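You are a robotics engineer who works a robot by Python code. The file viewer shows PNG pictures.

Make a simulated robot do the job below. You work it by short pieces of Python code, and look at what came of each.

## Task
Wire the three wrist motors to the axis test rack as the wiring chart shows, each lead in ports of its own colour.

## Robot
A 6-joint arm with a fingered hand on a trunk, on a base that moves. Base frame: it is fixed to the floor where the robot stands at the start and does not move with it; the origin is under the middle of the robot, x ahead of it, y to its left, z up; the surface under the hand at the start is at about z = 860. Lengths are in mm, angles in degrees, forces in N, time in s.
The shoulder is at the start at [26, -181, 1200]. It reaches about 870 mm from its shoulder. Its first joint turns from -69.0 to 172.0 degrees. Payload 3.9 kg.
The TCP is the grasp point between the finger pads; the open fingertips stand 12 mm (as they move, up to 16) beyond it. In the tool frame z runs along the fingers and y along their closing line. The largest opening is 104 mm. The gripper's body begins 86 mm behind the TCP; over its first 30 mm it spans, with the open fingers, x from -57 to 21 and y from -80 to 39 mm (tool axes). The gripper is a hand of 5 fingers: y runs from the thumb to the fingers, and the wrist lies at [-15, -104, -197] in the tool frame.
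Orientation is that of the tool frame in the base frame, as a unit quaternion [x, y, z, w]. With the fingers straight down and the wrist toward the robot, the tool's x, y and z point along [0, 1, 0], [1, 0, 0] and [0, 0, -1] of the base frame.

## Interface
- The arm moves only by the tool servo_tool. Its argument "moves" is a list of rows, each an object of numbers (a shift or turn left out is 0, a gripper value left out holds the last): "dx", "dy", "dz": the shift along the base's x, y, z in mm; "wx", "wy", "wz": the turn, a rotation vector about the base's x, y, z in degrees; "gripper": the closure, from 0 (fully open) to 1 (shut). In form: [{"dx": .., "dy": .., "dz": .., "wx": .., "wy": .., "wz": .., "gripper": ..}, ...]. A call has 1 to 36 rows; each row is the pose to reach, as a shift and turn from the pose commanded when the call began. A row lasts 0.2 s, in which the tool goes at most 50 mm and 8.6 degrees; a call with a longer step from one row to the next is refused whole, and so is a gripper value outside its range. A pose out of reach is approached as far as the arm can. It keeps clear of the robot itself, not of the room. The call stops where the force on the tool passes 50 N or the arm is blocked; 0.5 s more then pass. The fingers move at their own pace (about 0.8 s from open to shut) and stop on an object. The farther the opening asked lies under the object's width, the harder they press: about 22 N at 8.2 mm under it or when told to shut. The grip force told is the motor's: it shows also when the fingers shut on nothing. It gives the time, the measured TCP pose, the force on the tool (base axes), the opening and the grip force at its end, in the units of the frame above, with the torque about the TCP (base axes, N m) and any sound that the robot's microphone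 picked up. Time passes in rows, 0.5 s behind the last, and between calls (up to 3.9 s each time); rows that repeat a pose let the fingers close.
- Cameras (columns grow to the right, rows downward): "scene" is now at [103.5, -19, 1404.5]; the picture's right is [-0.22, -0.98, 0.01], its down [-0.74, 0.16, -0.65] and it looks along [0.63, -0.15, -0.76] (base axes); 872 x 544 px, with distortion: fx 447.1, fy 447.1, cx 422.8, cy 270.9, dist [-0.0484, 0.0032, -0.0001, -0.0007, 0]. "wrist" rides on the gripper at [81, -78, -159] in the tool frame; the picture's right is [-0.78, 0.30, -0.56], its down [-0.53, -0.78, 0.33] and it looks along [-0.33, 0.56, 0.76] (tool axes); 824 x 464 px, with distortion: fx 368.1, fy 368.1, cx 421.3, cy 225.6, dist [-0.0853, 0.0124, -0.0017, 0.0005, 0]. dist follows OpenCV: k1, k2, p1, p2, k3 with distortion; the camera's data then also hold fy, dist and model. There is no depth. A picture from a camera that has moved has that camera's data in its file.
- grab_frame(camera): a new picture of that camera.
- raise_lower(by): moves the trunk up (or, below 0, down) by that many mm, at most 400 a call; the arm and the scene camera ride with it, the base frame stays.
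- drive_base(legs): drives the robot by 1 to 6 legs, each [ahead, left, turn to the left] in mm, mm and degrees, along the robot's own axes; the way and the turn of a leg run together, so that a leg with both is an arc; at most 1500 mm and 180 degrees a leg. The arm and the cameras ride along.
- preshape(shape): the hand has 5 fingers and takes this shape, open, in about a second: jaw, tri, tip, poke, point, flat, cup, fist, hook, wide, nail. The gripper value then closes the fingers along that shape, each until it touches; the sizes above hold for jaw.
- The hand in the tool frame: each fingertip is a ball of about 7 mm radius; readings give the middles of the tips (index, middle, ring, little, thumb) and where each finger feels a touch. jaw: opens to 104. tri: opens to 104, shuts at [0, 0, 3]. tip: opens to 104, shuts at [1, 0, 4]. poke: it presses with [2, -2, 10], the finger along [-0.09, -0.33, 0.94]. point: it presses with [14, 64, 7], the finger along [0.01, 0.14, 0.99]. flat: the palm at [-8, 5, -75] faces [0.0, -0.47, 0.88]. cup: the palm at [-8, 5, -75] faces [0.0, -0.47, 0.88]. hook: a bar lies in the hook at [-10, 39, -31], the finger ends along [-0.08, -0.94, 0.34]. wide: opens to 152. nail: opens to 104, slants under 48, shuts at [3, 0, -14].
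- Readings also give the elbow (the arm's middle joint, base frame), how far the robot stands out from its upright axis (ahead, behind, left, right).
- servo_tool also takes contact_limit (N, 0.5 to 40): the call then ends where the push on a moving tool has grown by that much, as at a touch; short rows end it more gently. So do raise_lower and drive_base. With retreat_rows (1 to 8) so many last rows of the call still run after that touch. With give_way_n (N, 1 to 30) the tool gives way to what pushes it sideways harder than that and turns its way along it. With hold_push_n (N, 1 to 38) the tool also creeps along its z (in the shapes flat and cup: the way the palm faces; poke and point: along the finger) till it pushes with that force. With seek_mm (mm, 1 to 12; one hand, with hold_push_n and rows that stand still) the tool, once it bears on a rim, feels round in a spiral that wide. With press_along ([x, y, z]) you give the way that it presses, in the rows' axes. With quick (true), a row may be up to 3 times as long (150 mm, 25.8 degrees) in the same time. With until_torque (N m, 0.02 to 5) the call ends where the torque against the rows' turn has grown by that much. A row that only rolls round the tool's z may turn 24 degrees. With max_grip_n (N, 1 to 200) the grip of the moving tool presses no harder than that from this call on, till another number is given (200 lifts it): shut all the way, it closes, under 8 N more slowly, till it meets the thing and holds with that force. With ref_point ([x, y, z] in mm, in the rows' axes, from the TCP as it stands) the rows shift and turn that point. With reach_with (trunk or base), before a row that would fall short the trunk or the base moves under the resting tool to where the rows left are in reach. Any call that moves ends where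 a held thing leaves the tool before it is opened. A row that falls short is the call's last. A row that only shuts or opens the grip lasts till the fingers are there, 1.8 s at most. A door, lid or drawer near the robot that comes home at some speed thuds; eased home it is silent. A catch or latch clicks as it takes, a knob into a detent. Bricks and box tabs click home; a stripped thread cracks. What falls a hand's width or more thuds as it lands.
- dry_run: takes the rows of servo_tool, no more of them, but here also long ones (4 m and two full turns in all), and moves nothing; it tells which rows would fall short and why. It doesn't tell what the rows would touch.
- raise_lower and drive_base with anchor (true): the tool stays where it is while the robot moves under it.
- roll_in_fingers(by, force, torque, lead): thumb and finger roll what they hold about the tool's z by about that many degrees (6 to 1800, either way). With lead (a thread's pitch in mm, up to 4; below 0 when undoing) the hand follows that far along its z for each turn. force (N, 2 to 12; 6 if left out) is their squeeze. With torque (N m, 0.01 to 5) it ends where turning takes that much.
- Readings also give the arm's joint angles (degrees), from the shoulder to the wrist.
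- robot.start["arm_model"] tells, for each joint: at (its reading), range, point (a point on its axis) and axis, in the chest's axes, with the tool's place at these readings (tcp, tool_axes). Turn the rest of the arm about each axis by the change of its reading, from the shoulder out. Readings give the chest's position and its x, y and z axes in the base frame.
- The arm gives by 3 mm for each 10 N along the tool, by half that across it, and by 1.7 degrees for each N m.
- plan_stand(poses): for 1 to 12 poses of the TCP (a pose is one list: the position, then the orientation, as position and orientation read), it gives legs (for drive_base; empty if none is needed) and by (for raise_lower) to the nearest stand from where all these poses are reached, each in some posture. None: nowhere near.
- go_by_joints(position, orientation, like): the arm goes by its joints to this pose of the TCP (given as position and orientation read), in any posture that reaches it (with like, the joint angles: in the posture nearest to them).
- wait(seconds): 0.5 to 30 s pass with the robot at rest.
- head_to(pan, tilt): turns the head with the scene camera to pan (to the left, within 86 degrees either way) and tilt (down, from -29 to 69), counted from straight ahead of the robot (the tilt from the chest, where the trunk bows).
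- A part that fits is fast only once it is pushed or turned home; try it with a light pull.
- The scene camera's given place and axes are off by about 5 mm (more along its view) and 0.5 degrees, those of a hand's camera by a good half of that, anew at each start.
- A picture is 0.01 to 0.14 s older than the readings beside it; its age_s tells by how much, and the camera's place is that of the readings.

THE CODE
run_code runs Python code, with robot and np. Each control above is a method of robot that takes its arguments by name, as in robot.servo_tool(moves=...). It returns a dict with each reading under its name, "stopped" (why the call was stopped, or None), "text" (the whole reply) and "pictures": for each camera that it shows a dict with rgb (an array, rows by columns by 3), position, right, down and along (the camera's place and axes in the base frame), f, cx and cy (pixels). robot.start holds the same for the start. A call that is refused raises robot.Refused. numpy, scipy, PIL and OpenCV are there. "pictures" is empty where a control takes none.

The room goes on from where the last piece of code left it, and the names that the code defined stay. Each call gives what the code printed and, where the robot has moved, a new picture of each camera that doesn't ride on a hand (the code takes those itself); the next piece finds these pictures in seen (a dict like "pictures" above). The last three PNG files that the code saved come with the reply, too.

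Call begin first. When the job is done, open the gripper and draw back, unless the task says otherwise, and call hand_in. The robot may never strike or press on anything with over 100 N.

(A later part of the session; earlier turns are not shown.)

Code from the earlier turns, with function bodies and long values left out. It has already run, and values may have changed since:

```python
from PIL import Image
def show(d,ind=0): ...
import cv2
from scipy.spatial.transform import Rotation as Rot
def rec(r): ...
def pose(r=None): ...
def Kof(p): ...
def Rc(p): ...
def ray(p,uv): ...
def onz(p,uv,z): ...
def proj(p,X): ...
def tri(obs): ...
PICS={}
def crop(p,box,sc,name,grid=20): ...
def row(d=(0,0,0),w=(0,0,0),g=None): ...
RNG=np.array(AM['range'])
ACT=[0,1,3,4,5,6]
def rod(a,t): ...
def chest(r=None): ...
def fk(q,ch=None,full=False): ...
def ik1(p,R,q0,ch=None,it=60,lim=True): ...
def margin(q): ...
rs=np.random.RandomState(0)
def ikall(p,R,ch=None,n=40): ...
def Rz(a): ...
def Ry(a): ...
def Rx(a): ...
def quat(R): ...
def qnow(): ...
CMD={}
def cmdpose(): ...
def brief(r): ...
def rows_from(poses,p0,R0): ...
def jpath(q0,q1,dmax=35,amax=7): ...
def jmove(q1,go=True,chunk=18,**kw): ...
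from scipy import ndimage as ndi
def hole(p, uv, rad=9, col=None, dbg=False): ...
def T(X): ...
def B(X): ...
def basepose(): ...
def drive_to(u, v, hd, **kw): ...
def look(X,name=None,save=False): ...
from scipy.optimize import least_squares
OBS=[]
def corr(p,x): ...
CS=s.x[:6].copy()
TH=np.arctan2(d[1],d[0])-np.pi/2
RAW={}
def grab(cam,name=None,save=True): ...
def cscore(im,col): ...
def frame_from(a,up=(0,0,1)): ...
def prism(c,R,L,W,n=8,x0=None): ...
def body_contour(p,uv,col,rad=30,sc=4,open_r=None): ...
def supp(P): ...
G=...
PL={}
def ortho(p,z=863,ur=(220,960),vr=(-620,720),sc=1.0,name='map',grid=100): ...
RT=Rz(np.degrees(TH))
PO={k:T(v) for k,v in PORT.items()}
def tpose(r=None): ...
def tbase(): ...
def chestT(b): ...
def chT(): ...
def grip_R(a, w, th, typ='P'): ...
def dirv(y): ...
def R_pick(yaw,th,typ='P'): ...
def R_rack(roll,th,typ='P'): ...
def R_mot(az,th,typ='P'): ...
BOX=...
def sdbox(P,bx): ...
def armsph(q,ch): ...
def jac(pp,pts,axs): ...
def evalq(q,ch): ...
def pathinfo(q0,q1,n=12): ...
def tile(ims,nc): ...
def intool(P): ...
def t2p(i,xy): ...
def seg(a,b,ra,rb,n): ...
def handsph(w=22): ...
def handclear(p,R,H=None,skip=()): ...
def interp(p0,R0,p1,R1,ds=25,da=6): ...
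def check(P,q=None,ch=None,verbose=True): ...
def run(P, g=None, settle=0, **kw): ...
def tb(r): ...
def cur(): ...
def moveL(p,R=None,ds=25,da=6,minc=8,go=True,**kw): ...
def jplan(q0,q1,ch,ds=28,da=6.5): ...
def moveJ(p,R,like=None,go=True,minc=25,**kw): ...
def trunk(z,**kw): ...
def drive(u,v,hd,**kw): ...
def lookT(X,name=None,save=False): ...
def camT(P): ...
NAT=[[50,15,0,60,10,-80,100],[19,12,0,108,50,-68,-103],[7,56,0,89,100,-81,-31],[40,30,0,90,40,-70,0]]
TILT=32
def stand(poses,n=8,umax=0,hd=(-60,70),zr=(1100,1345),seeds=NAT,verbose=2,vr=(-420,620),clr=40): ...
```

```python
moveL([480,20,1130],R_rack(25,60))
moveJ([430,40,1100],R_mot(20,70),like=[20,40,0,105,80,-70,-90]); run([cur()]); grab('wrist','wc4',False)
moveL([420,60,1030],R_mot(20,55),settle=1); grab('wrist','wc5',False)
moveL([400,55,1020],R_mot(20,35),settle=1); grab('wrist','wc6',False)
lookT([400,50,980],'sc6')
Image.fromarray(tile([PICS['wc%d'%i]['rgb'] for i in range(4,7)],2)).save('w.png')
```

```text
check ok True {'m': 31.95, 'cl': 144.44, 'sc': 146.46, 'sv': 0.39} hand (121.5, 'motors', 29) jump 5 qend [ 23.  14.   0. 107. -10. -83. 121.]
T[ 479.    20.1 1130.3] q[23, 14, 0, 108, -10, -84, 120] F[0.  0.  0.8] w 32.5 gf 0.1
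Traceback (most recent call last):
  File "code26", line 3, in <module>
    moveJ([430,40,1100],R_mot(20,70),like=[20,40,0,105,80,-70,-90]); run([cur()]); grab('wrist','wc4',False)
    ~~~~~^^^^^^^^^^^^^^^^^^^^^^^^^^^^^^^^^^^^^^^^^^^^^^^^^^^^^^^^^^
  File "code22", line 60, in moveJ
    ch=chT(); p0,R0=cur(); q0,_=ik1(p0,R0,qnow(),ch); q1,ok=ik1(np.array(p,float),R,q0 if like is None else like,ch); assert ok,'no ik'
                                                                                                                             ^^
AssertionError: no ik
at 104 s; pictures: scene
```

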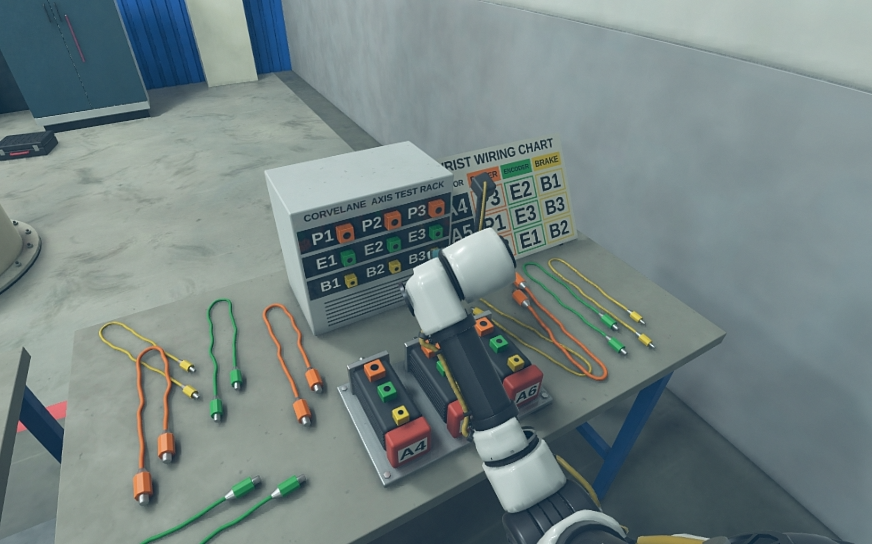

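```python
for z in (1345,1280,1220,1160):
    b=tbase(); b[3]=z; ch=chestT(b); print(z)
    for p,R in [([430,40,1100],R_mot(20,60)),([420,60,1030],R_mot(20,50)),([400,55,1020],R_mot(20,35)),([400,55,972],R_mot(20,32)),([480,20,1130],R_rack(25,60))]:
        print('   ',[(np.round(s).astype(int).tolist(),round(evalq(s,ch)['det'],2)) for s in ikall(p,R,ch,14) if s[5]<0])
```

```text
1345
    [([40, 39, 0, 83, 84, -107, -103], np.float64(-0.99))]
    [([24, 41, 0, 89, 89, -90, -114], np.float64(-0.98))]
    [([10, 51, 0, 94, 106, -70, -130], np.float64(-0.77))]
    [([9, 46, 0, 88, 106, -69, -140], np.float64(-0.89))]
    [([22, 15, 0, 108, -9, -83, 121], np.float64(-0.89)), ([-49, 139, 0, 113, 17, -45, -121], np.float64(0.61))]
1280
    [([-48, 147, 0, 67, -154, -71, -155], np.float64(1.16)), ([47, 41, 0, 86, 88, -112, -95], np.float64(-0.93))]
    [([29, 46, 0, 95, 94, -91, -105], np.float64(-0.87))]
    [([11, 60, 0, 101, 113, -66, -124], np.float64(-0.58))]
    [([-64, 135, 0, 75, -127, -64, 152], np.float64(0.95)), ([8, 56, 0, 97, 112, -65, -133], np.float64(-0.67))]
    []
1220
    [([-38, 147, 0, 68, -157, -74, -149], np.float64(1.16))]
    [([35, 50, 0, 98, 98, -94, -99], np.float64(-0.8)), ([-41, 142, 0, 79, -151, -60, -167], np.float64(0.94))]
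    [([15, 69, 0, 105, 119, -64, -119], np.float64(-0.44))]
    [([9, 65, 0, 103, 119, -61, -128], np.float64(-0.49)), ([-47, 130, 0, 83, -139, -58, 161], np.float64(0.72))]
    [([41, 17, 0, 113, -6, -103, 115], np.float64(-0.76))]
1160
    []
    [([-26, 139, 0, 85, -159, -61, -158], np.float64(0.84)), ([43, 55, 0, 102, 104, -96, -92], np.float64(-0.72))]
    [([18, 81, 0, 108, 131, -59, -118], np.float64(-0.26))]
    [([9, 81, 0, 107, 135, -53, -130], np.float64(-0.26))]
    [([-10, 137, 0, 125, 52, -45, -156], np.float64(0.48)), ([53, 17, 0, 114, -6, -113, 112], np.float64(-0.69))]
at 104 s; pictures: none, as the robot has not moved
```

```python
moveJ([430,40,1100],R_mot(20,55),like=[40,39,0,83,84,-107,-103]); run([cur()]); grab('wrist','wc4',False)
moveL([420,60,1030],R_mot(20,50),settle=1); grab('wrist','wc5',False)
moveL([400,55,1020],R_mot(20,35),settle=1); grab('wrist','wc6',False)
lookT([400,50,980],'sc6')
Image.fromarray(tile([PICS['wc%d'%i]['rgb'] for i in range(4,7)],2)).save('w.png')
```

```text
check ok True {'m': 13.31, 'cl': 152.86, 'sc': 149.51, 'sv': 0.29} hand (81.1, 'motors', 0) jump 6 qend [  36.   41.    0.   86.   87. -102. -105.]
  n 38 box [ 424.09   20.02 1051.44] [ 482.11   54.78 1129.98]
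T[ 429.2   40.  1102. ] q[36, 41, 0, 87, 88, -102, -105] F[ 0.6 -0.2  0.1] w 32.5 gf 0.0
T[ 429.2   40.  1101.9] q[36, 41, 0, 87, 88, -102, -105] F[-0.8  0.5 -0.2] w 32.5 gf 0.1
  mean force: [0.14, 0.11, 0.07]
check ok True {'m': 17.42, 'cl': 140.06, 'sc': 260.99, 'sv': 0.3} hand (61.8, 'motors', 0) jump 4 qend [  25.   40.    0.   89.   88.  -90. -113.]
T[ 418.    60.8 1030.6] q[24, 41, 0, 91, 88, -90, -113] F[-0.3 -0.   0.3] w 32.5 gf 0.0
check ok True {'m': 31.79, 'cl': 106.73, 'sc': 264.36, 'sv': 0.29} hand (52.5, 'motors', 0) jump 7 qend [  10.   50.    0.   94.  105.  -70. -130.]
T[ 399.1   55.9 1020.3] q[10, 51, 0, 96, 106, -69, -129] F[-0.1  0.1  0.6] w 32.5 gf 0.1
at 116 s; pictures: scene, w.png
```

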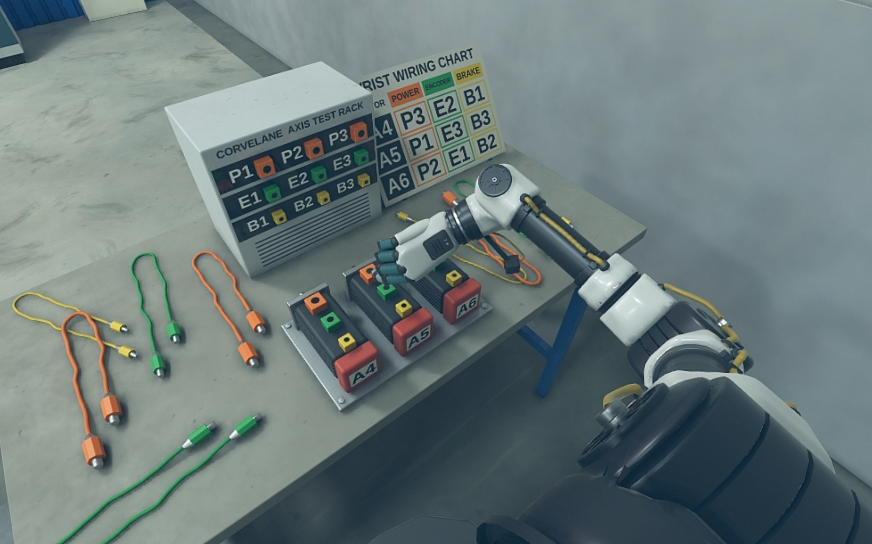

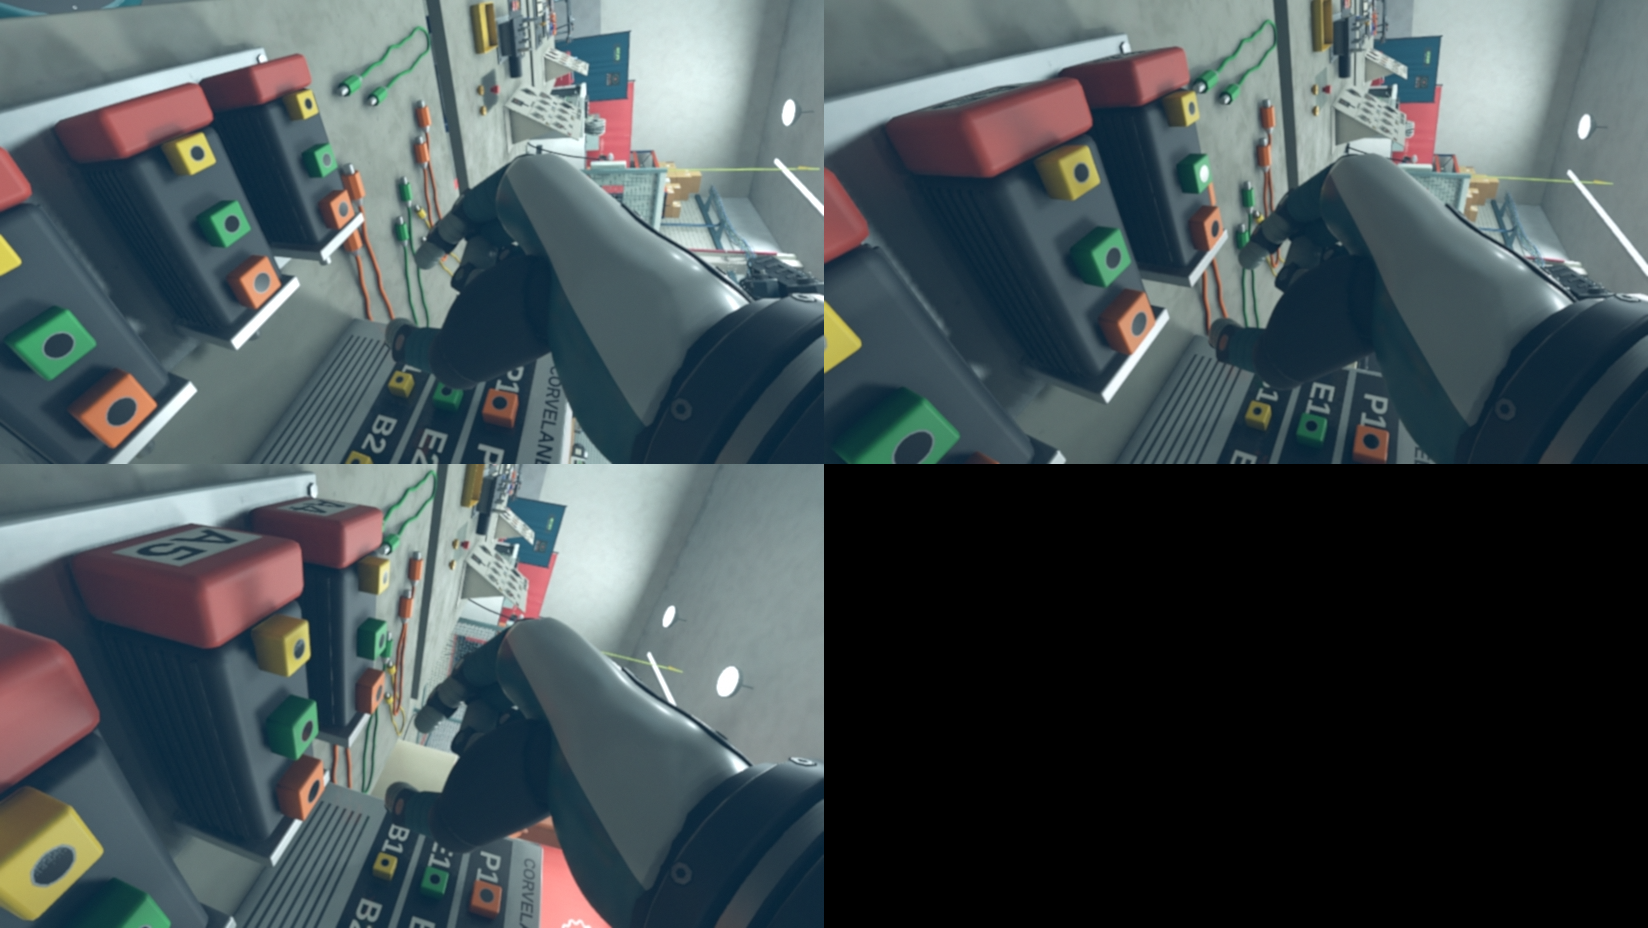

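```python
def hole_at(P,k,tol=8):
    X=B(PO[k]); d=X-P['position']
    if d@P['along']<60: return None
    uv=proj(P,X); H,W=P['rgb'].shape[:2]
    if not(10<uv[0]<W-10 and 10<uv[1]<H-10) or (d@P['along'])/np.linalg.norm(d)<.55: return None
    rad=max(8,P['f']*{'P':13,'E':11,'B':9}[k[0]]/(d@P['along']))
    best=None
    for o in [(0,0),(3,0),(-3,0),(0,3),(0,-3),(5,5),(-5,5),(5,-5),(-5,-5)]:
        h=hole(P,uv+o,rad,k[0])
        if h is not None and np.linalg.norm(h[:2]-uv)<tol and h[2]>1.2: return h
WOBS=[]
for i in range(7):
    n='wc%d'%i; s=''
    for k in PO:
        h=hole_at(PICS[n],k)
        if h is not None: WOBS.append((n,k,h[:2],h[2])); s+=' %s(%.1f,%.1f)'%(k,*(h[:2]-proj(PICS[n],B(PO[k]))))
    print(n,s)
for n in ['sc2','sc6','s4l','s3l','s3r','look1']:
    for k in PO:
        h=hole_at(PICS[n],k,2)
        if h is not None: OBS.append((n,k,h[:2],h[2]))
PO0={k:v.copy() for k,v in PO.items()}
def ports(x): return {k:B((v+(x[12:15] if len(k)==2 else x[15:18]))+x[18]*np.radians(1)*np.array([-(v[1]-50),v[0]-500,0])) for k,v in PO0.items()}
def res(x):
    X=ports(x); cs={n:corr(RAW[n],x[:6]) for n in set(o[0] for o in OBS)}; cs.update({n:corr(RAW[n],x[6:12]) for n in set(o[0] for o in WOBS)})
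    return np.r_[np.concatenate([(proj(cs[n],X[k])-uv)/.08 for n,k,uv,_ in OBS]),np.concatenate([(proj(cs[n],X[k])-uv)/.2 for n,k,uv,_ in WOBS]),x[:3]/5,x[3:6]/.5,x[6:9]/3,x[9:12]/.3]
s=least_squares(res,np.r_[CS,np.zeros(13)],loss='soft_l1'); sd=np.sqrt(np.diag(np.linalg.inv(s.jac.T@s.jac)))
print(s.x);print(sd)
e=s.fun[:-12].reshape(-1,2); ALL=OBS+WOBS
for n in sorted(set(o[0] for o in ALL)):
    m=np.array([o[0]==n for o in ALL]); f=.2 if n[0]=='w' else .08; print(n,m.sum(),e[m].mean(0)*f,e[m].std(0)*f)
XB=s.x.copy()
```

```text
wc0  P1(-1.3,-1.1) P2(-1.5,-1.4) P3(-1.7,-1.9) E1(-0.9,-1.1) E2(-1.1,-1.5) E3(-1.3,-1.7) B1(-0.4,-1.3) PA5(-0.3,-1.7)
wc1  P1(1.1,-1.1) P2(0.5,-2.1) P3(0.2,-2.2) E1(1.6,-1.3) E2(0.9,-1.8) E3(0.5,-2.2) B1(1.8,-1.3) B2(1.2,-1.8) B3(0.6,-2.0) PA5(2.2,-2.5) EA5(0.9,-2.3)
wc2  P1(-4.7,-1.0) P2(-3.4,-2.7) P3(-2.5,-3.4) E1(-2.5,-1.4) E2(-2.1,-2.3) E3(-1.3,-4.5) B1(-1.2,-1.5) PA5(-0.1,-2.0)
wc3  P2(-1.9,0.2) P3(-2.5,-0.8) E2(-1.2,-0.6) E3(-1.6,-1.2) B1(-0.2,-0.7) B2(-0.7,-0.9) B3(-1.1,-1.4)
wc4  P1(2.6,-1.9) B1(2.2,-1.8) PA4(1.5,-1.9) PA5(1.9,-1.0) PA6(2.4,0.2) EA4(1.4,-1.9) EA5(1.6,-1.2) EA6(1.9,0.6) BA4(1.1,-2.2) BA5(1.2,-1.4)
wc5  P1(1.2,-2.6) E1(1.2,-2.3) B1(1.4,-2.1) PA4(0.6,-1.1) PA5(1.4,-0.4) EA4(0.3,-0.9) EA5(1.1,0.2) BA4(0.0,-0.4) BA5(0.7,1.0)
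wc6  P1(2.2,-2.6) E1(2.2,-2.3) B1(2.2,-2.1) PA4(1.6,-1.3) PA5(2.6,-0.9) EA5(2.2,-0.3) BA4(1.5,-1.7) BA5(2.1,-0.3) BA6(6.2,2.4)
[ 0.99  0.73 -7.77 -0.15  0.42 -0.07  0.92 -0.25  0.05 -0.3  -0.13  0.2   0.19  0.15  1.46  0.06  0.23  1.65  0.05]
[0.06 0.07 0.05 0.01 0.01 0.   0.2  0.11 0.13 0.02 0.04 0.02 0.07 0.04 0.07 0.04 0.04 0.07 0.01]
look1 3 [ 0.02 -0.01] [0.02 0.02]
look2 5 [0.15 0.18] [0.04 0.02]
s1 9 [ 0.05 -0.03] [0.03 0.04]
s2 18 [0.06 0.03] [0.08 0.05]
s3 18 [ 0.01 -0.04] [0.07 0.05]
s3l 16 [-0.05 -0.01] [0.07 0.05]
s3r 13 [-0.21  0.01] [0.11 0.05]
s4 18 [ 0.03 -0.05] [0.04 0.04]
s4l 18 [-0.01  0.04] [0.07 0.05]
sc2 7 [ 0.06 -0.02] [0.07 0.1 ]
sc6 14 [0.   0.06] [0.05 0.04]
wc0 8 [ 0.52 -0.22] [0.1  0.11]
wc1 11 [-2.25  0.02] [0.69 0.14]
wc2 8 [0.86 0.43] [0.52 0.63]
wc3 7 [-0.09 -0.38] [0.09 0.24]
wc4 10 [-0.17  0.2 ] [0.36 0.32]
wc5 9 [ 0.82 -0.46] [0.17 0.69]
wc6 9 [-0.3  0.3] [0.38 0.25]
at 116 s; pictures: none, as the robot has not moved
```

```python
def pnp(P,obs,prior=(2,.4),sig=.15):
    def res(x):
        c=corr(P,x); return np.r_[np.concatenate([(proj(c,X)-uv)/sig for X,uv in obs]),x[:3]/prior[0],x[3:]/prior[1]]
    s=least_squares(res,np.zeros(6),loss='soft_l1'); return corr(P,s.x),s.x,np.std(s.fun[:-6])*sig
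XP=ports(np.zeros(19))
CMDS=[([500,40,1200],R_rack(10,50)),([500,40,1080],R_rack(0,45)),([560,40,1080],R_rack(0,32)),([520,-20,1100],R_rack(25,55)),([430,40,1100],R_mot(20,55)),([420,60,1030],R_mot(20,50)),([400,55,1020],R_mot(20,35))]
for i in range(7):
    n='wc%d'%i; c,x,sd=pnp(RAW[n],[(XP[k],uv) for nn,k,uv,_ in WOBS if nn==n],(5,1))
    t=intool(c); cc=dict(c); cc['tcp']=(B(CMDS[i][0]),RT@CMDS[i][1]); t2=intool(cc)
    print(n,x,'%.2f'%sd,'in read tool',t['position'],'in cmd tool',t2['position'],RAW[n]['age_s'])
a=robot.grab_frame(camera='wrist')['pictures']['wrist']; r=rec(robot.wait(seconds=1)); b=robot.grab_frame(camera='wrist')['pictures']['wrist']
print(RAW['wc6']['position'],a['position'],b['position'],RAW['wc6']['tcp'][0],r['position'])
for P in (RAW['wc6'],a,b): print([np.round(hole_at(P,k)[:2],2).tolist() for k in ('PA5','EA5','BA5')])
```

```text
wc0 [ 1.9   0.64  1.44 -0.22 -0.1   0.22] 0.07 in read tool [  79.12  -77.12 -157.88] in cmd tool [  79.34  -77.83 -158.6 ] 0.05
wc1 [-0.57  0.52  0.86 -0.28 -0.07  0.19] 0.30 in read tool [  78.91  -76.38 -157.73] in cmd tool [  81.31  -75.56 -159.39] 0.037
wc2 [ 1.66  0.17  1.94 -0.4  -0.19  0.14] 0.39 in read tool [  79.39  -76.83 -157.91] in cmd tool [  79.04  -76.44 -159.57] 0.039
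wc3 [ 1.31 -1.03  2.07 -0.43 -0.1   0.21] 0.05 in read tool [  79.14  -75.64 -158.47] in cmd tool [  80.14  -76.49 -159.03] 0.044
wc4 [-1.42 -0.46  1.36 -0.37 -0.08  0.17] 0.09 in read tool [  81.88  -77.73 -157.13] in cmd tool [  81.76  -78.12 -158.6 ] 0.028
wc5 [ 0.07 -1.16 -0.5  -0.38 -0.1   0.28] 0.08 in read tool [  81.81  -77.43 -158.34] in cmd tool [  82.46  -76.42 -159.72] 0.047
wc6 [-0.84 -0.88  0.03 -0.4  -0.1   0.24] 0.14 in read tool [  82.04  -77.67 -159.3 ] in cmd tool [  82.29  -76.47 -159.85] 0.032
[ 206.3 -175.5 1045.3] [ 204.3 -176.9 1045.4] [ 204.3 -176.9 1045.4] [ 388.  -108.8 1020.3] [386.4, -107.8, 1021.5]
[[313.45, 326.79], [306.71, 266.92], [298.8, 184.45]]
[[313.4, 326.41], [306.66, 266.79], [298.7, 184.68]]
[[313.39, 326.44], [306.68, 266.71], [298.7, 184.67]]
at 117 s; pictures: scene
```

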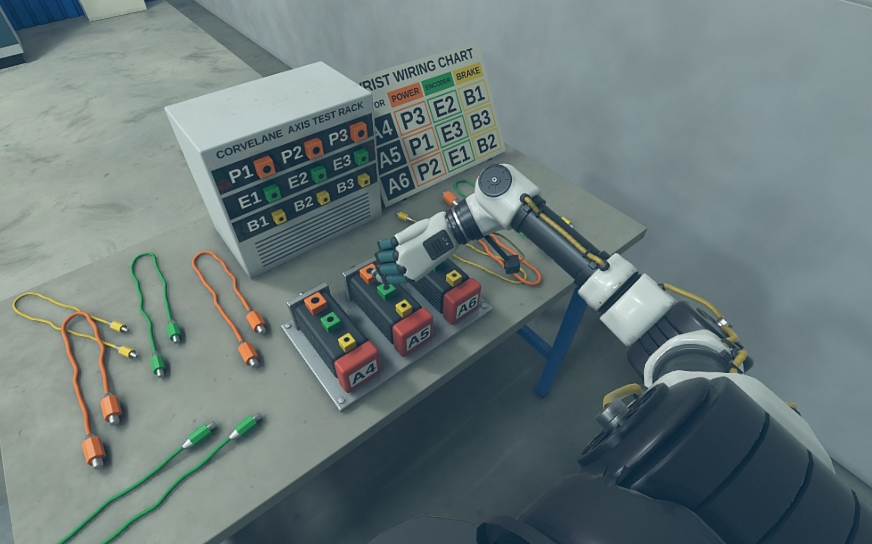

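```python
WN=sorted(set(o[0] for o in WOBS))
def res(x):
    X=ports(x); cs={n:corr(RAW[n],x[:6]) for n in set(o[0] for o in OBS)}; cs.update({n:corr(RAW[n],x[6:12]+x[19+6*i:25+6*i]) for i,n in enumerate(WN)})
    return np.r_[np.concatenate([(proj(cs[n],X[k])-uv)/.08 for n,k,uv,_ in OBS]),np.concatenate([(proj(cs[n],X[k])-uv)/.15 for n,k,uv,_ in WOBS]),x[:3]/5,x[3:6]/.5,x[6:9]/3,x[9:12]/.3,x[19:]/np.tile([.8,.8,.8,.08,.08,.08],len(WN))]
s=least_squares(res,np.r_[XB,np.zeros(6*len(WN))],loss='soft_l1'); sd=np.sqrt(np.diag(np.linalg.inv(s.jac.T@s.jac)))
print(s.x[:19]);print(sd[:19]); print(s.x[19:].reshape(-1,6))
XB=s.x[:19].copy(); CS=XB[:6]; CW=XB[6:12]
PO={k:T(v) for k,v in ports(XB).items()}
for k in PO: print(k,PO[k],end='; ')
for n in RAW: PICS[n]=corr(RAW[n],CS if RAW[n]['rgb'].shape[1]==872 else CW)
CAMT=np.mean([intool(corr(RAW[n],CW+s.x[19+6*i:25+6*i]))['position'] for i,n in enumerate(WN)],0)
CAMR=Rot.from_matrix([Rc(intool(corr(RAW[n],CW+s.x[19+6*i:25+6*i]))) for i,n in enumerate(WN)]).mean().as_matrix()
print(CAMT,CAMR)
crop(PICS['wc3'],(400,0,780,140),3.5,'c1',20)
```

```text
[ 1.12  1.48 -7.07 -0.15  0.43 -0.05  0.48 -0.44  0.83 -0.35 -0.11  0.2   0.02 -0.17  0.51  0.03 -0.1   0.57  0.01]
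[0.07 0.14 0.14 0.01 0.01 0.01 0.51 0.37 0.44 0.04 0.04 0.04 0.07 0.07 0.2  0.04 0.07 0.2  0.01]
[[ 1.13  0.27  0.38  0.07  0.02 -0.01]
 [-0.93  0.43 -0.24  0.05  0.   -0.02]
 [ 1.08  0.31  0.72 -0.02 -0.04 -0.06]
 [ 0.61 -0.63  0.7  -0.04  0.02  0.01]
 [-1.27  0.16  0.23 -0.01 -0.   -0.02]
 [ 0.09 -0.54 -1.6  -0.01  0.    0.08]
 [-0.77 -0.17 -1.   -0.04 -0.01  0.05]]
P1 [ 652.7   128.42 1104.11]; P2 [ 652.73   28.42 1104.11]; P3 [ 652.75  -71.58 1104.11]; E1 [ 652.7   128.42 1046.11]; E2 [ 652.73   28.42 1046.11]; E3 [ 652.75  -71.58 1046.11]; B1 [652.7  128.42 988.11]; B2 [652.73  28.42 988.11]; B3 [652.75 -71.58 988.11]; PA4 [452.9  168.34 957.57]; PA5 [452.93  53.34 957.57]; PA6 [452.96 -61.66 957.57]; EA4 [400.9  168.32 957.57]; EA5 [400.93  53.32 957.57]; EA6 [400.96 -61.68 957.57]; BA4 [348.9  168.31 957.57]; BA5 [348.93  53.31 957.57]; BA6 [348.96 -61.69 957.57]; [  80.38  -76.97 -158.49] [[-0.78 -0.53 -0.34]
 [ 0.29 -0.78  0.55]
 [-0.55  0.33  0.76]]
at 117 s; pictures: c1.png
```

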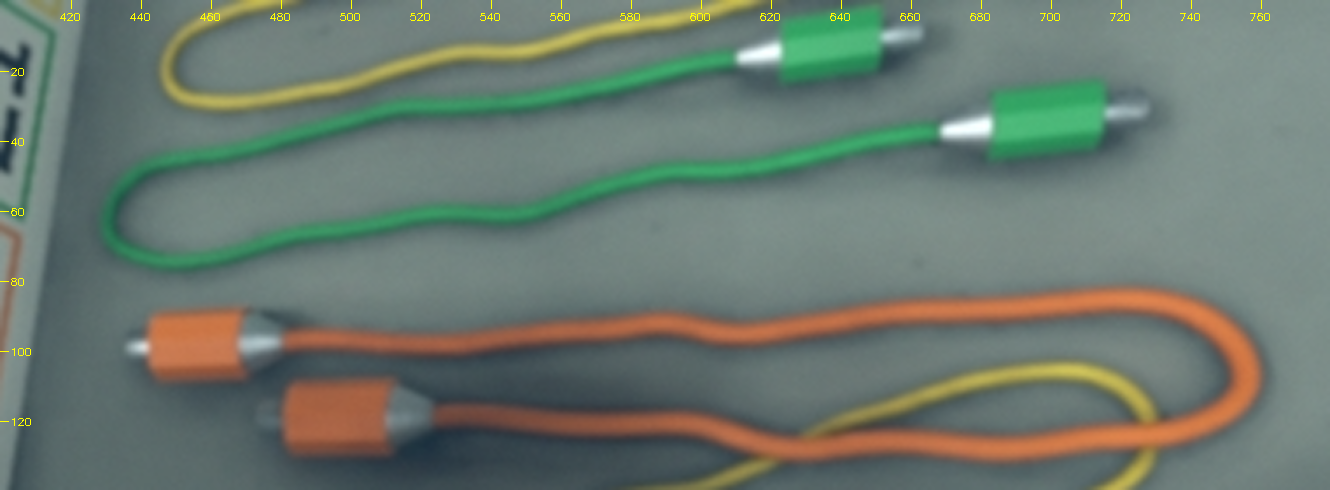

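```python
def basepath(b0,b1,order):
    out=[]
    for t in np.linspace(0,1,9):
        out.append(np.r_[b0[:2]+(b1[:2]-b0[:2])*t,b0[2] if order=='move' else b1[2],b0[3]])
        out.append(np.r_[(b1[:2] if order=='move' else b0[:2]),b0[2]+(b1[2]-b0[2])*t,b0[3]])
    return out
def drivec(u,v,hd,minc=30,order=None,go=True,**kw):
    b0=tbase(); b1=np.array([u,v,hd,b0[3]],float); q=qnow(); best=None
    for o in ([order] if order else ['move','turn']):
        c=[];PP=[]
        for b in basepath(b0,b1,o):
            ch=chestT(b); p,R=fk(q,ch); PP.append(p); c.append(min(evalq(q,ch)['cl'],handclear(p,R)[0]))
        PP=np.array(PP); print('  order',o,'clear %.0f'%min(c),'tcp box',np.round(PP.min(0)),np.round(PP.max(0)))
        if best is None or min(c)>best[0]+10: best=(min(c),o)
    if not go: return
    assert best[0]>minc,'drive check failed'
    return drive(u,v,hd,turn_first=best[1]=='turn',**kw)
def goq(q1,**kw):
    p,R=fk(np.array(q1,float),chT()); return moveJ(p,R,like=q1,**kw)
DIM={'P':dict(W=23.,L=33.,d=13.,lp=13.,lc=14.,cab=7.),'E':dict(W=18.,L=28.,d=10.,lp=13.,lc=14.,cab=5.),'B':dict(W=15.,L=22.,d=6.5,lp=13.,lc=14.,cab=4.)}
ZT=860.5
def gval(w): return float(np.clip(1-(w-1.5)/103.5,0,1))
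moveL([400,55,1110],R_mot(20,35))
c=T(PL['y3a'][:3]); R=R_pick(PL['y3a'][3]-np.degrees(TH),TILT)
k=stand([(c,R),(c+[0,0,100],R)],n=4,verbose=1,zr=(1343,1347))
b=k[0][1][:4]; qh,ok=ik1(c+[0,0,220],R,np.insert(k[0][1][10:16],2,0),chestT(b)); print(qh,ok)
goq(qh)
drivec(*b[:3])
```

```text
check ok True {'m': 42.37, 'cl': 129.22, 'sc': 280.91, 'sv': 0.24} hand (75.0, 'motors', 0) jump 3 qend [  14.   59.    0.  102.  111.  -69. -120.]
T[ 398.8   54.5 1110. ] q[13, 61, 0, 102, 112, -68, -120] F[-0.3 -0.  -0.3] w 32.5 gf 0.0
  cost 0.1 base [ -98. -408.   39. 1347.]
       [ -2.  36.   0.  97.  82. -83. -33.] {'m': 31.51, 'cl': 70.65, 'sc': 200.8, 'sv': 0.34, 'det': -0.96}
       [ -4.  51.   0. 112.  94. -79. -19.] {'m': 31.93, 'cl': 170.64, 'sc': 241.89, 'sv': 0.25, 'det': -0.6}
[ -2.25  75.43   0.   121.54 115.05 -67.06 -11.57] True
check ok True {'m': 22.46, 'cl': 196.89, 'sc': 257.85, 'sv': 0.12} hand (112.4, 'motors', 7) jump 6 qend [ -2.  75.   0. 122. 115. -67. -12.]
  n 19 box [ 222.99   55.   1084.8 ] [ 400.    124.05 1110.  ]
T[ 221.6  123.5 1088.3] q[-4, 79, 0, 122, 117, -64, -13] F[-0.1  0.6  1.4] w 32.5 gf 0.0
  order move clear 138 tcp box [ 224. -661. 1091.] [ 313.  129. 1091.]
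  order turn clear 123 tcp box [ 224. -403. 1091.] [ 313.  387. 1091.]
pos [123.7, -503.6, 1088.8] q [-4.0, 78.8, 0.0, 122.2, 117.4, -64.0, -12.9] F [-0.2, -0.1, 1.1] T [0.01, 0.01, 0.0] w 32.5 gf 0.1
base [-255.7 -338.5   15.4] table [ -98.51 -412.63] 39.0
at 132 s; pictures: scene
```

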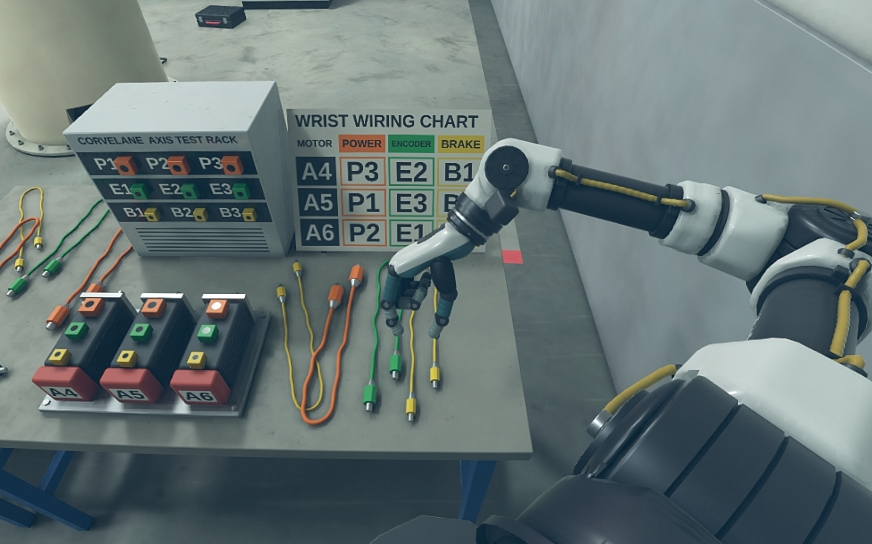

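```python
GP=np.array([0,0,3.5])
def plugwire(c,R,col):
    D=DIM[col]; L=[]
    V=prism(c,R,D['L'],D['W']); L+=[V[list(range(8))+[0]],V[list(range(8,16))+[8]]]+[V[[i,i+8]] for i in range(8)]
    t=np.linspace(0,2*np.pi,17)
    for x,r in ((D['L']/2+D['lp'],D['d']/2),(-D['L']/2-D['lc'],D['cab']/2)):
        L.append(np.c_[np.full(17,x),r*np.cos(t),r*np.sin(t)]@R.T+c)
    return L
def overlay(P,center,half,sc,wires=(),pts=(),grid=10,both=True):
    Pt=P if P.get('T') else camT(P); uv=proj(Pt,center); x0,y0=int(max(uv[0]-half,0)),int(max(uv[1]-half,0))
    a=crop(P,(x0,y0,x0+2*half,y0+2*half),sc,None,grid); b=a.copy() if both else a
    f=lambda X:np.round(((proj(Pt,np.atleast_2d(X))-[x0,y0]+.5)*sc-.5)*8).astype(np.int32)
    for w in wires: cv2.polylines(b,[f(w)],False,(255,0,255),1,cv2.LINE_AA,3)
    for p in pts: cv2.circle(b,tuple(int(v) for v in f(p)[0]),16,(255,0,0),-1,cv2.LINE_AA,3)
    return [a,b] if both else [b]
def tipsT(P):
    p,R=P['tcp']; return [T(p+R@P['tips'][i]) for i in (0,4)]
c=np.r_[T(PL['y3a'][:3])[:2],ZT+7.5]; yaw=PL['y3a'][3]-np.degrees(TH); R=R_pick(yaw,TILT)
moveL(c+[0,0,45]-R@GP,R,g=gval(34),settle=2)
w=grab('wrist','w',False); s_=lookT(c,'s')
Image.fromarray(tile(overlay(w,c,60,5,plugwire(c,Rz(yaw),'B'),tipsT(w))+overlay(s_,c+[0,0,15],40,7.5,plugwire(c,Rz(yaw),'B'),tipsT(s_)),2)).save('o.png')
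Image.fromarray(w['rgb']).save('w.png')
```

```text
check ok True {'m': 23.38, 'cl': 117.52, 'sc': 212.64, 'sv': 0.14} hand (45.5, 'table', 0) jump 9 qend [ -2.  40.   0. 105.  85. -84. -25.]
T[ 317.6 -400.1  915. ] q[-3, 40, 0, 105, 86, -83, -25] F[-0.7  0.1 -0.1] w 33.8 gf 0.0
  mean force: [-0.01, 0.08, -0.31]
at 135 s; pictures: scene, o.png, w.png
```

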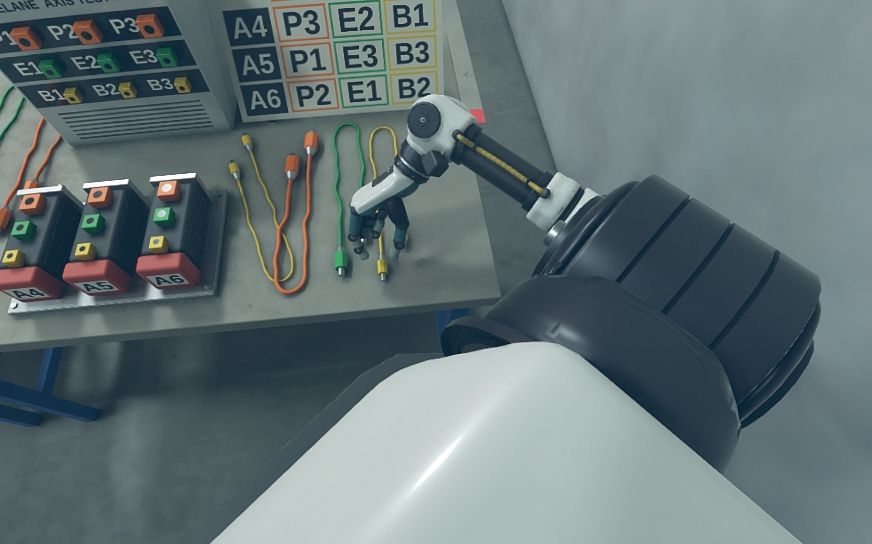

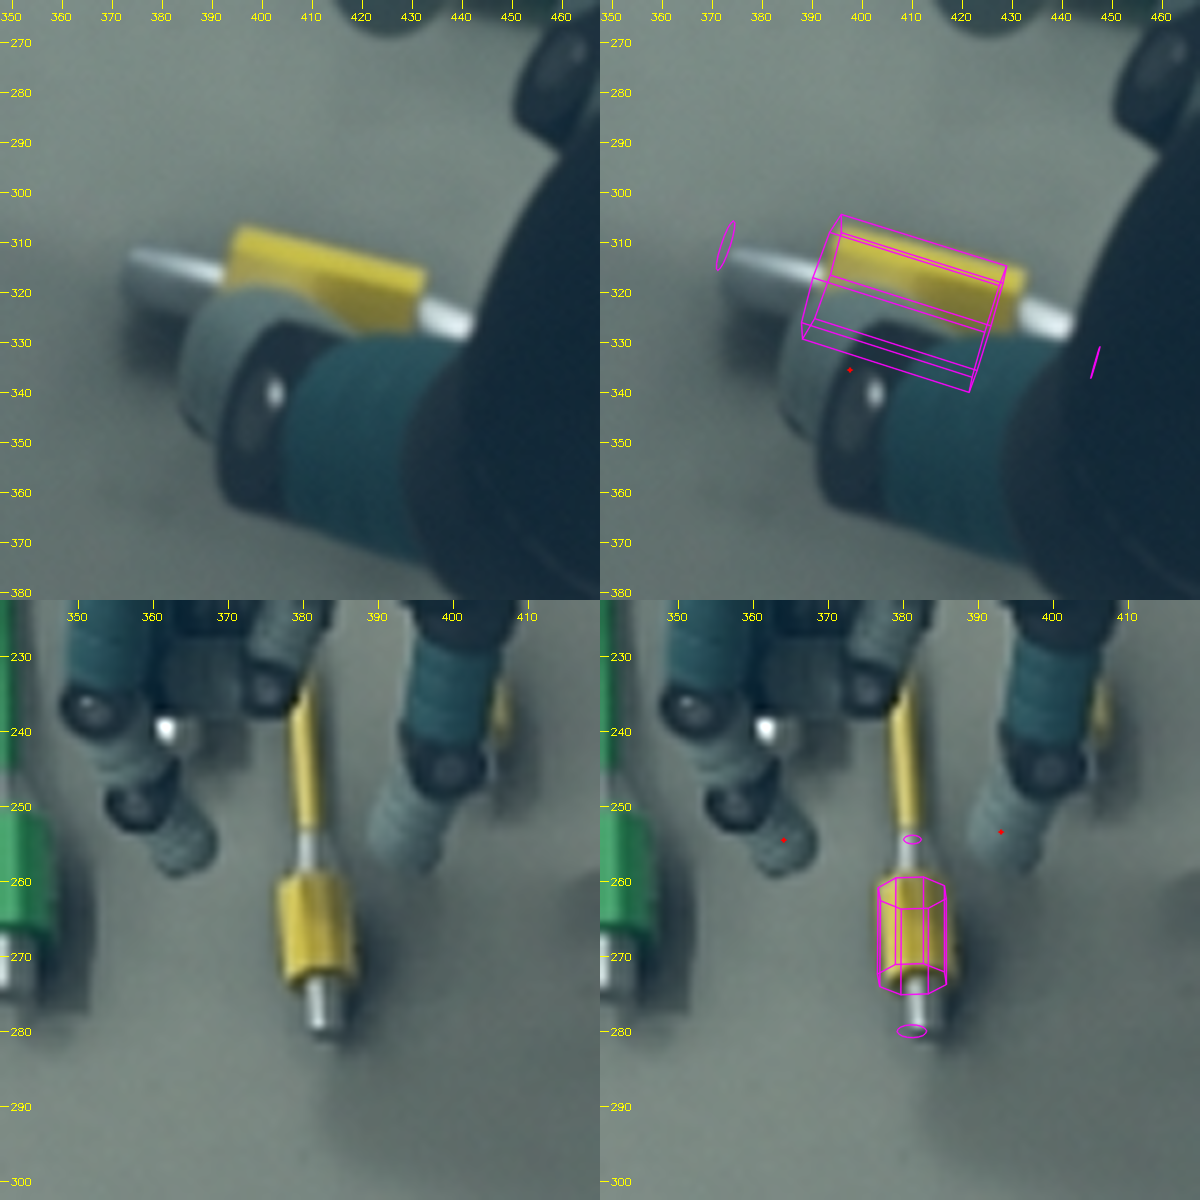

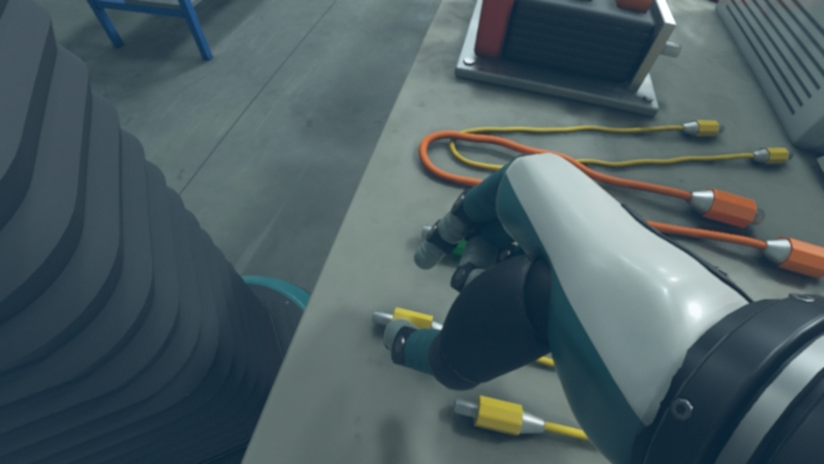

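```python
from scipy.spatial import ConvexHull
def chroma(im,col):
    im=im.astype(np.float32); r,g,b=im[...,0],im[...,1],im[...,2]
    return {'P':r-(g+b)/2,'E':g-(r+b)/2-(b-r)*.1,'B':(r+g)/2-b}[col]
def fproj(P,X):
    if '_R' not in P: P['_R']=Rc(P)
    Y=(np.asarray(X,float)-P['position'])@P['_R']; x=Y[...,0]/Y[...,2];y=Y[...,1]/Y[...,2]; r2=x*x+y*y; k=P['dist']; f=1+k[0]*r2+k[1]*r2*r2
    return np.stack([P['f']*(x*f+2*k[2]*x*y+k[3]*(r2+2*x*x))+P['cx'],P['fy']*(y*f+k[2]*(r2+2*y*y)+2*k[3]*x*y)+P['cy']],-1)
def camT(P):
    if P.get('T'): return P
    o={k:v for k,v in P.items() if k!='_R'}; o['position']=T(P['position']); o['T']=True
    for k in ('right','down','along'): o[k]=RT.T@P[k]
    return o
def corr(p,x):
    R=Rc(p); Rn=R@Rot.from_rotvec(np.radians(x[3:6])).as_matrix(); o={k:v for k,v in p.items() if k!='_R'}; o['position']=p['position']+R@x[:3]; o['right'],o['down'],o['along']=Rn.T; return o
def parts(D):
    body=prism(np.zeros(3),np.eye(3),D['L'],D['W'])
    t=np.arange(16)*np.pi/8; ring=lambda x,r:np.c_[np.full(16,x),r*np.cos(t),r*np.sin(t)]
    pin=np.vstack([ring(D['L']/2,D['d']/2),ring(D['L']/2+D['lp'],D['d']/2)])
    cone=np.vstack([ring(-D['L']/2,D['W']*.36),ring(-D['L']/2-D['lc'],D['cab']/2+.3)])
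    return body,pin,cone
def inhull(H,pts,m=0): return (pts@H.equations[:,:2].T+H.equations[:,2]).max(1)<m
def samp(im,pts): return ndi.map_coordinates(im,[pts[...,1],pts[...,0]],order=1,mode='nearest')
def occ_spheres(P):
    if 'tcp' not in P: return None
    p,R=P['tcp']; p,R=T(p),RT.T@R; t=P['tips']; w=np.linalg.norm(t[0]-t[4])-15
    H=handsph(w); H[0,:3]=t[0]; H[7,:3]=t[4]; H=H[np.linalg.norm(H[:,:3]-[85,-87,-171],axis=1)>50] if P['rgb'].shape[1]==824 else H
    return np.c_[H[:,:3]@R.T+p,H[:,3]]
def edges(P,c,R,col,D,rng,usepin=True,occ=True):
    if '_ch'+col not in P: P['_ch'+col]=cv2.GaussianBlur(chroma(P['rgb'],col),(0,0),.6); P['_g']=cv2.GaussianBlur(P['rgb'].astype(np.float32).mean(2),(0,0),.6)
    pa=parts(D); uv=[fproj(P,v@R.T+c) for v in pa]; Hs=[ConvexHull(u) for u in uv]; out=[]
    sp=occ_spheres(P) if occ else None; ts=np.arange(-rng-1,rng+1.01,.25); sc=P['f']/np.linalg.norm(c-P['position'])
    for pi in ([0,1] if usepin else [0]):
        vs=Hs[pi].vertices; cen=uv[pi].mean(0)
        for i,j in zip(vs,np.roll(vs,-1)):
            a,b=uv[pi][i],uv[pi][j]; l=np.linalg.norm(b-a)
            if l<.3: continue
            n=np.array([b[1]-a[1],a[0]-b[0]])/l; n*=np.sign(n@(a-cen)); m=max(1,int(l/1.2))
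            for t in (np.arange(m)+.5)/m:
                x=a+(b-a)*t; X=(pa[pi][i]*(1-t)+pa[pi][j]*t)@R.T+c
                if any(inhull(Hs[k],x[None],1.2)[0] for k in range(3) if k!=pi): continue
                if not(3<x[0]<P['rgb'].shape[1]-4 and 3<x[1]<P['rgb'].shape[0]-4): continue
                if sp is not None:
                    d=X-P['position']; L=np.linalg.norm(d); d/=L; s=(sp[:,:3]-P['position'])@d; dist=np.linalg.norm(sp[:,:3]-P['position']-np.outer(s,d),axis=1)
                    if ((dist<sp[:,3]+1.5)&(s<L+2)&(s>0)).any(): continue
                pr=samp(P['_ch'+col] if pi==0 else P['_g'],x+np.outer(ts,n)); g=pr[:-4]-pr[4:]; tt=ts[2:-2]
                if pi: g=np.abs(g)
                k=np.argmax(g*np.exp(-(tt/(rng*1.3))**2))
                while 0<k<len(g)-1 and max(g[k-1],g[k+1])>g[k]: k+=1 if g[k+1]>g[k-1] else -1
                if k in (0,len(g)-1) or g[k]<(6 if pi==0 else 4): continue
                ww=np.clip(g[max(k-4,0):k+5]-g[k]*.7,0,None); o=(ww@tt[max(k-4,0):k+5])/ww.sum()
                out.append((pi,i,j,t,x+o*n,n,min(1,g[k]/(16 if pi==0 else 14))*(1 if pi==0 else .55)*np.sqrt(l/m/1.2)))
    return out
def fitplug(Ps,c,R,col,prior=None,D=None,free=(),usepin=True,rngs=(6,4,2.5,2,1.5),occ=True,verbose=True):
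    Ps=[camT(P) for P in Ps]; D=dict(D or DIM[col]); c=np.array(c,float); R=R.copy(); c0,R0=c.copy(),R.copy()
    for it,rng in enumerate(rngs):
        E=[edges(P,c,R,col,D,max(1.5,rng*(1 if P['rgb'].shape[1]==824 else .6)),usepin and it>1,occ) for P in Ps]
        def unpack(x):
            DD=dict(D); DD.update({k:D[k]+x[6+i] for i,k in enumerate(free)}); return c+x[:3],R@Rot.from_rotvec(np.radians(x[3:6])).as_matrix(),DD
        def res(x):
            cc,RR,DD=unpack(x); pa=parts(DD); o=[]
            for P,e in zip(Ps,E):
                if not e: continue
                X=np.array([pa[pi][i]*(1-t)+pa[pi][j]*t for pi,i,j,t,*_ in e])@RR.T+cc
                o.append(((fproj(P,X)-np.array([k[4] for k in e]))*np.array([k[5] for k in e])).sum(1)*np.array([k[6] for k in e])/.35)
            o.append(prior(cc,RR) if prior else []); o.append((cc-c0)/15); o.append(np.degrees(Rot.from_matrix(R0.T@RR).as_rotvec())/[6,20,20]); o.append(x[6:]/3)
            return np.concatenate(o)
        s=least_squares(res,np.zeros(6+len(free)),loss='soft_l1' if it<2 else 'cauchy',f_scale=2 if it<2 else 1.5); c,R,D=unpack(s.x)
    n=[len(e) for e in E]; cov=np.linalg.inv(s.jac.T@s.jac)
    if verbose: print('  fit',col,np.round(c,1),'axis',np.round(R[:,0],3),'yaw %.1f'%(np.degrees(np.arctan2(R[1,0],R[0,0]))%360),'n',n,'mad %.2f'%(np.median(np.abs(s.fun[:sum(n)]))*.35),'sd',np.sqrt(np.diag(cov))[[0,1,2,4,5]],{k:round(float(D[k]),1) for k in free} or '')
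    return c,R,D
def ontable(col,sz=.4):
    return lambda c,R:np.array([(c[2]-ZT-DIM[col]['W']/2)/sz,R[2,0]*57/.7,R[2,1]*57/3])
def pnpw(P,verbose=True):
    # refine a wrist picture's pose on the free ports that it shows
    ob=[]
    for k in PO:
        if k in USED: continue
        h=hole_at(P,k,5)
        if h is not None: ob.append((B(PO[k]),h[:2],k))
    if not ob: 
        if verbose: print('  pnp: no ports')
        return P
    c,x,sd=pnp(P,[o[:2] for o in ob],(.9,.09),.2)
    if verbose: print('  pnp',[o[2] for o in ob],np.round(x,2),'sd %.2f'%sd)
    return c
USED=set()
w=PICS['w']; views=['s2','s3','s3r','s','sc2','sc6']
for k in ['y3b','y2a','y2b','o3a','o3b','g3a','g3b']:
    col=G[k][0]; c=T(PL[k][:3]); Ps=[PICS[n] for n in (['w','s2','s3','sc2'] if k=='y3b' else ['w','wc3','s2','s3','s3r','s'] if k[0]!='g' else ['wc3','wc0','wc1','s2','s3','sc2'])]
    print(k); cc,RR,DD=fitplug(Ps,c,Rz(PL[k][3]-np.degrees(TH)),col,ontable(col,3),free=('W','L','d','lp'))
```

```text
y3b
Traceback (most recent call last):
  File "code34", line 92, in <module>
    print(k); cc,RR,DD=fitplug(Ps,c,Rz(PL[k][3]-np.degrees(TH)),col,ontable(col,3),free=('W','L','d','lp'))
                       ~~~~~~~^^^^^^^^^^^^^^^^^^^^^^^^^^^^^^^^^^^^^^^^^^^^^^^^^^^^^^^^^^^^^^^^^^^^^^^^^^^^^
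  File "code34", line 58, in fitplug
    E=[edges(P,c,R,col,D,max(1.5,rng*(1 if P['rgb'].shape[1]==824 else .6)),usepin and it>1,occ) for P in Ps]
       ~~~~~^^^^^^^^^^^^^^^^^^^^^^^^^^^^^^^^^^^^^^^^^^^^^^^^^^^^^^^^^^^^^^^^^^^^^^^^^^^^^^^^^^^^
  File "code34", line 33, in edges
    sp=occ_spheres(P) if occ else None; ts=np.arange(-rng-1,rng+1.01,.25); sc=P['f']/np.linalg.norm(c-P['position'])
       ~~~~~~~~~~~^^^
  File "code34", line 27, in occ_spheres
    p,R=P['tcp']; p,R=T(p),RT.T@R; t=P['tips']; w=np.linalg.norm(t[0]-t[4])-15
                                     ~^^^^^^^^
KeyError: 'tips'
at 135 s; pictures: none, as the robot has not moved
```

```python
for n in PICS:
    if 'tips' not in PICS[n]: PICS[n].pop('tcp',None)
for k in ['y3b','y2a','y2b','o3a','o3b','g3a','g3b']:
    col=G[k][0]; c=T(PL[k][:3]); Ps=[PICS[n] for n in (['w','s2','s3','sc2'] if k=='y3b' else ['w','wc3','s2','s3','s3r','s'] if k[0]!='g' else ['wc3','wc0','wc1','s2','s3','sc2'])]
    print(k); cc,RR,DD=fitplug(Ps,c,Rz(PL[k][3]-np.degrees(TH)),col,ontable(col,3),free=('W','L','d','lp'))
for k in ['g1a','g1b','o2a','o1a']:
    col=G[k][0]; c=T(PL[k][:3]); Ps=[PICS[n] for n in ['s2','s3l','s4l','look1','sc2','sc6']]
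    print(k); cc,RR,DD=fitplug(Ps,c,Rz(PL[k][3]-np.degrees(TH)),col,ontable(col,3),free=('W','L','d','lp'))
```

```text
y3b
  fit B [ 377.9 -441.5  867.6] axis [-1.   -0.02  0.  ] yaw 181.0 n [116, 43, 49, 28] mad 0.22 sd [0.09 0.03 0.11 0.52 0.23] {'W': 15.3, 'L': 22.6, 'd': 6.8, 'lp': 13.7}
y2a
  fit B [ 560.4 -130.3  868.4] axis [ 0.96  0.29 -0.  ] yaw 17.0 n [42, 0, 29, 34, 36, 24] mad 0.16 sd [0.29 0.11 0.12 0.62 0.68] {'W': 14.5, 'L': 18.3, 'd': 4.5, 'lp': 14.7}
y2b
  fit B [ 630.2 -149.2  868. ] axis [ 0.95  0.31 -0.01] yaw 18.1 n [33, 46, 24, 36, 31, 21] mad 0.12 sd [0.26 0.1  0.14 1.02 0.56] {'W': 14.3, 'L': 19.8, 'd': 3.7, 'lp': 11.9}
o3a
  fit P [ 550.6 -243.5  872.5] axis [ 1.   -0.08 -0.  ] yaw 355.5 n [92, 67, 37, 49, 47, 39] mad 0.19 sd [0.28 0.05 0.05 0.28 0.26] {'W': 23.5, 'L': 35.2, 'd': 11.4, 'lp': 12.2}
o3b
  fit P [ 605.4 -278.9  872.5] axis [ 1.   -0.08 -0.01] yaw 355.4 n [59, 65, 40, 43, 41, 30] mad 0.19 sd [0.59 0.07 0.06 0.33 0.28] {'W': 23.8, 'L': 35.6, 'd': 4.6, 'lp': 13.1}
g3a
  fit E [ 334.  -331.5  870.2] axis [-1.    0.01  0.01] yaw 179.5 n [83, 54, 58, 47, 67, 31] mad 0.12 sd [0.12 0.19 0.24 0.66 0.55] {'W': 18.6, 'L': 28.3, 'd': 3.8, 'lp': 11.9}
g3b
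  fit E [ 394.4 -371.9  869.5] axis [-1.    0.01  0.01] yaw 179.2 n [67, 51, 54, 44, 59, 27] mad 0.15 sd [0.13 0.23 0.27 0.78 0.65] {'W': 18.5, 'L': 29.5, 'd': 4.3, 'lp': 11.5}
g1a
  fit E [394.8 427.4 870.4] axis [ 0.12 -0.99  0.01] yaw 276.7 n [46, 48, 57, 46, 59, 60] mad 0.13 sd [0.37 0.22 0.62 0.79 0.56] {'W': 18.1, 'L': 28.7, 'd': 9.5, 'lp': 14.2}
g1b
  fit E [364.6 362.3 869.8] axis [ 0.12 -0.99  0.  ] yaw 276.8 n [48, 51, 60, 49, 54, 54] mad 0.14 sd [0.33 0.21 0.59 0.67 0.49] {'W': 17.7, 'L': 29.4, 'd': 9.9, 'lp': 13.4}
o2a
  fit P [488.2 302.4 872.2] axis [-1.    0.01  0.  ] yaw 179.4 n [46, 55, 52, 58, 45, 44] mad 0.14 sd [0.22 0.07 0.21 0.58 0.27] {'W': 23.5, 'L': 35.3, 'd': 12.7, 'lp': 12.9}
o1a
  fit P [469.3 572.2 871.3] axis [-1.   -0.03  0.02] yaw 181.5 n [52, 51, 53, 38, 57, 57] mad 0.13 sd [0.21 0.12 0.19 0.84 0.5 ] {'W': 23.5, 'L': 35.6, 'd': 12.3, 'lp': 13.6}
at 135 s; pictures: none, as the robot has not moved
```

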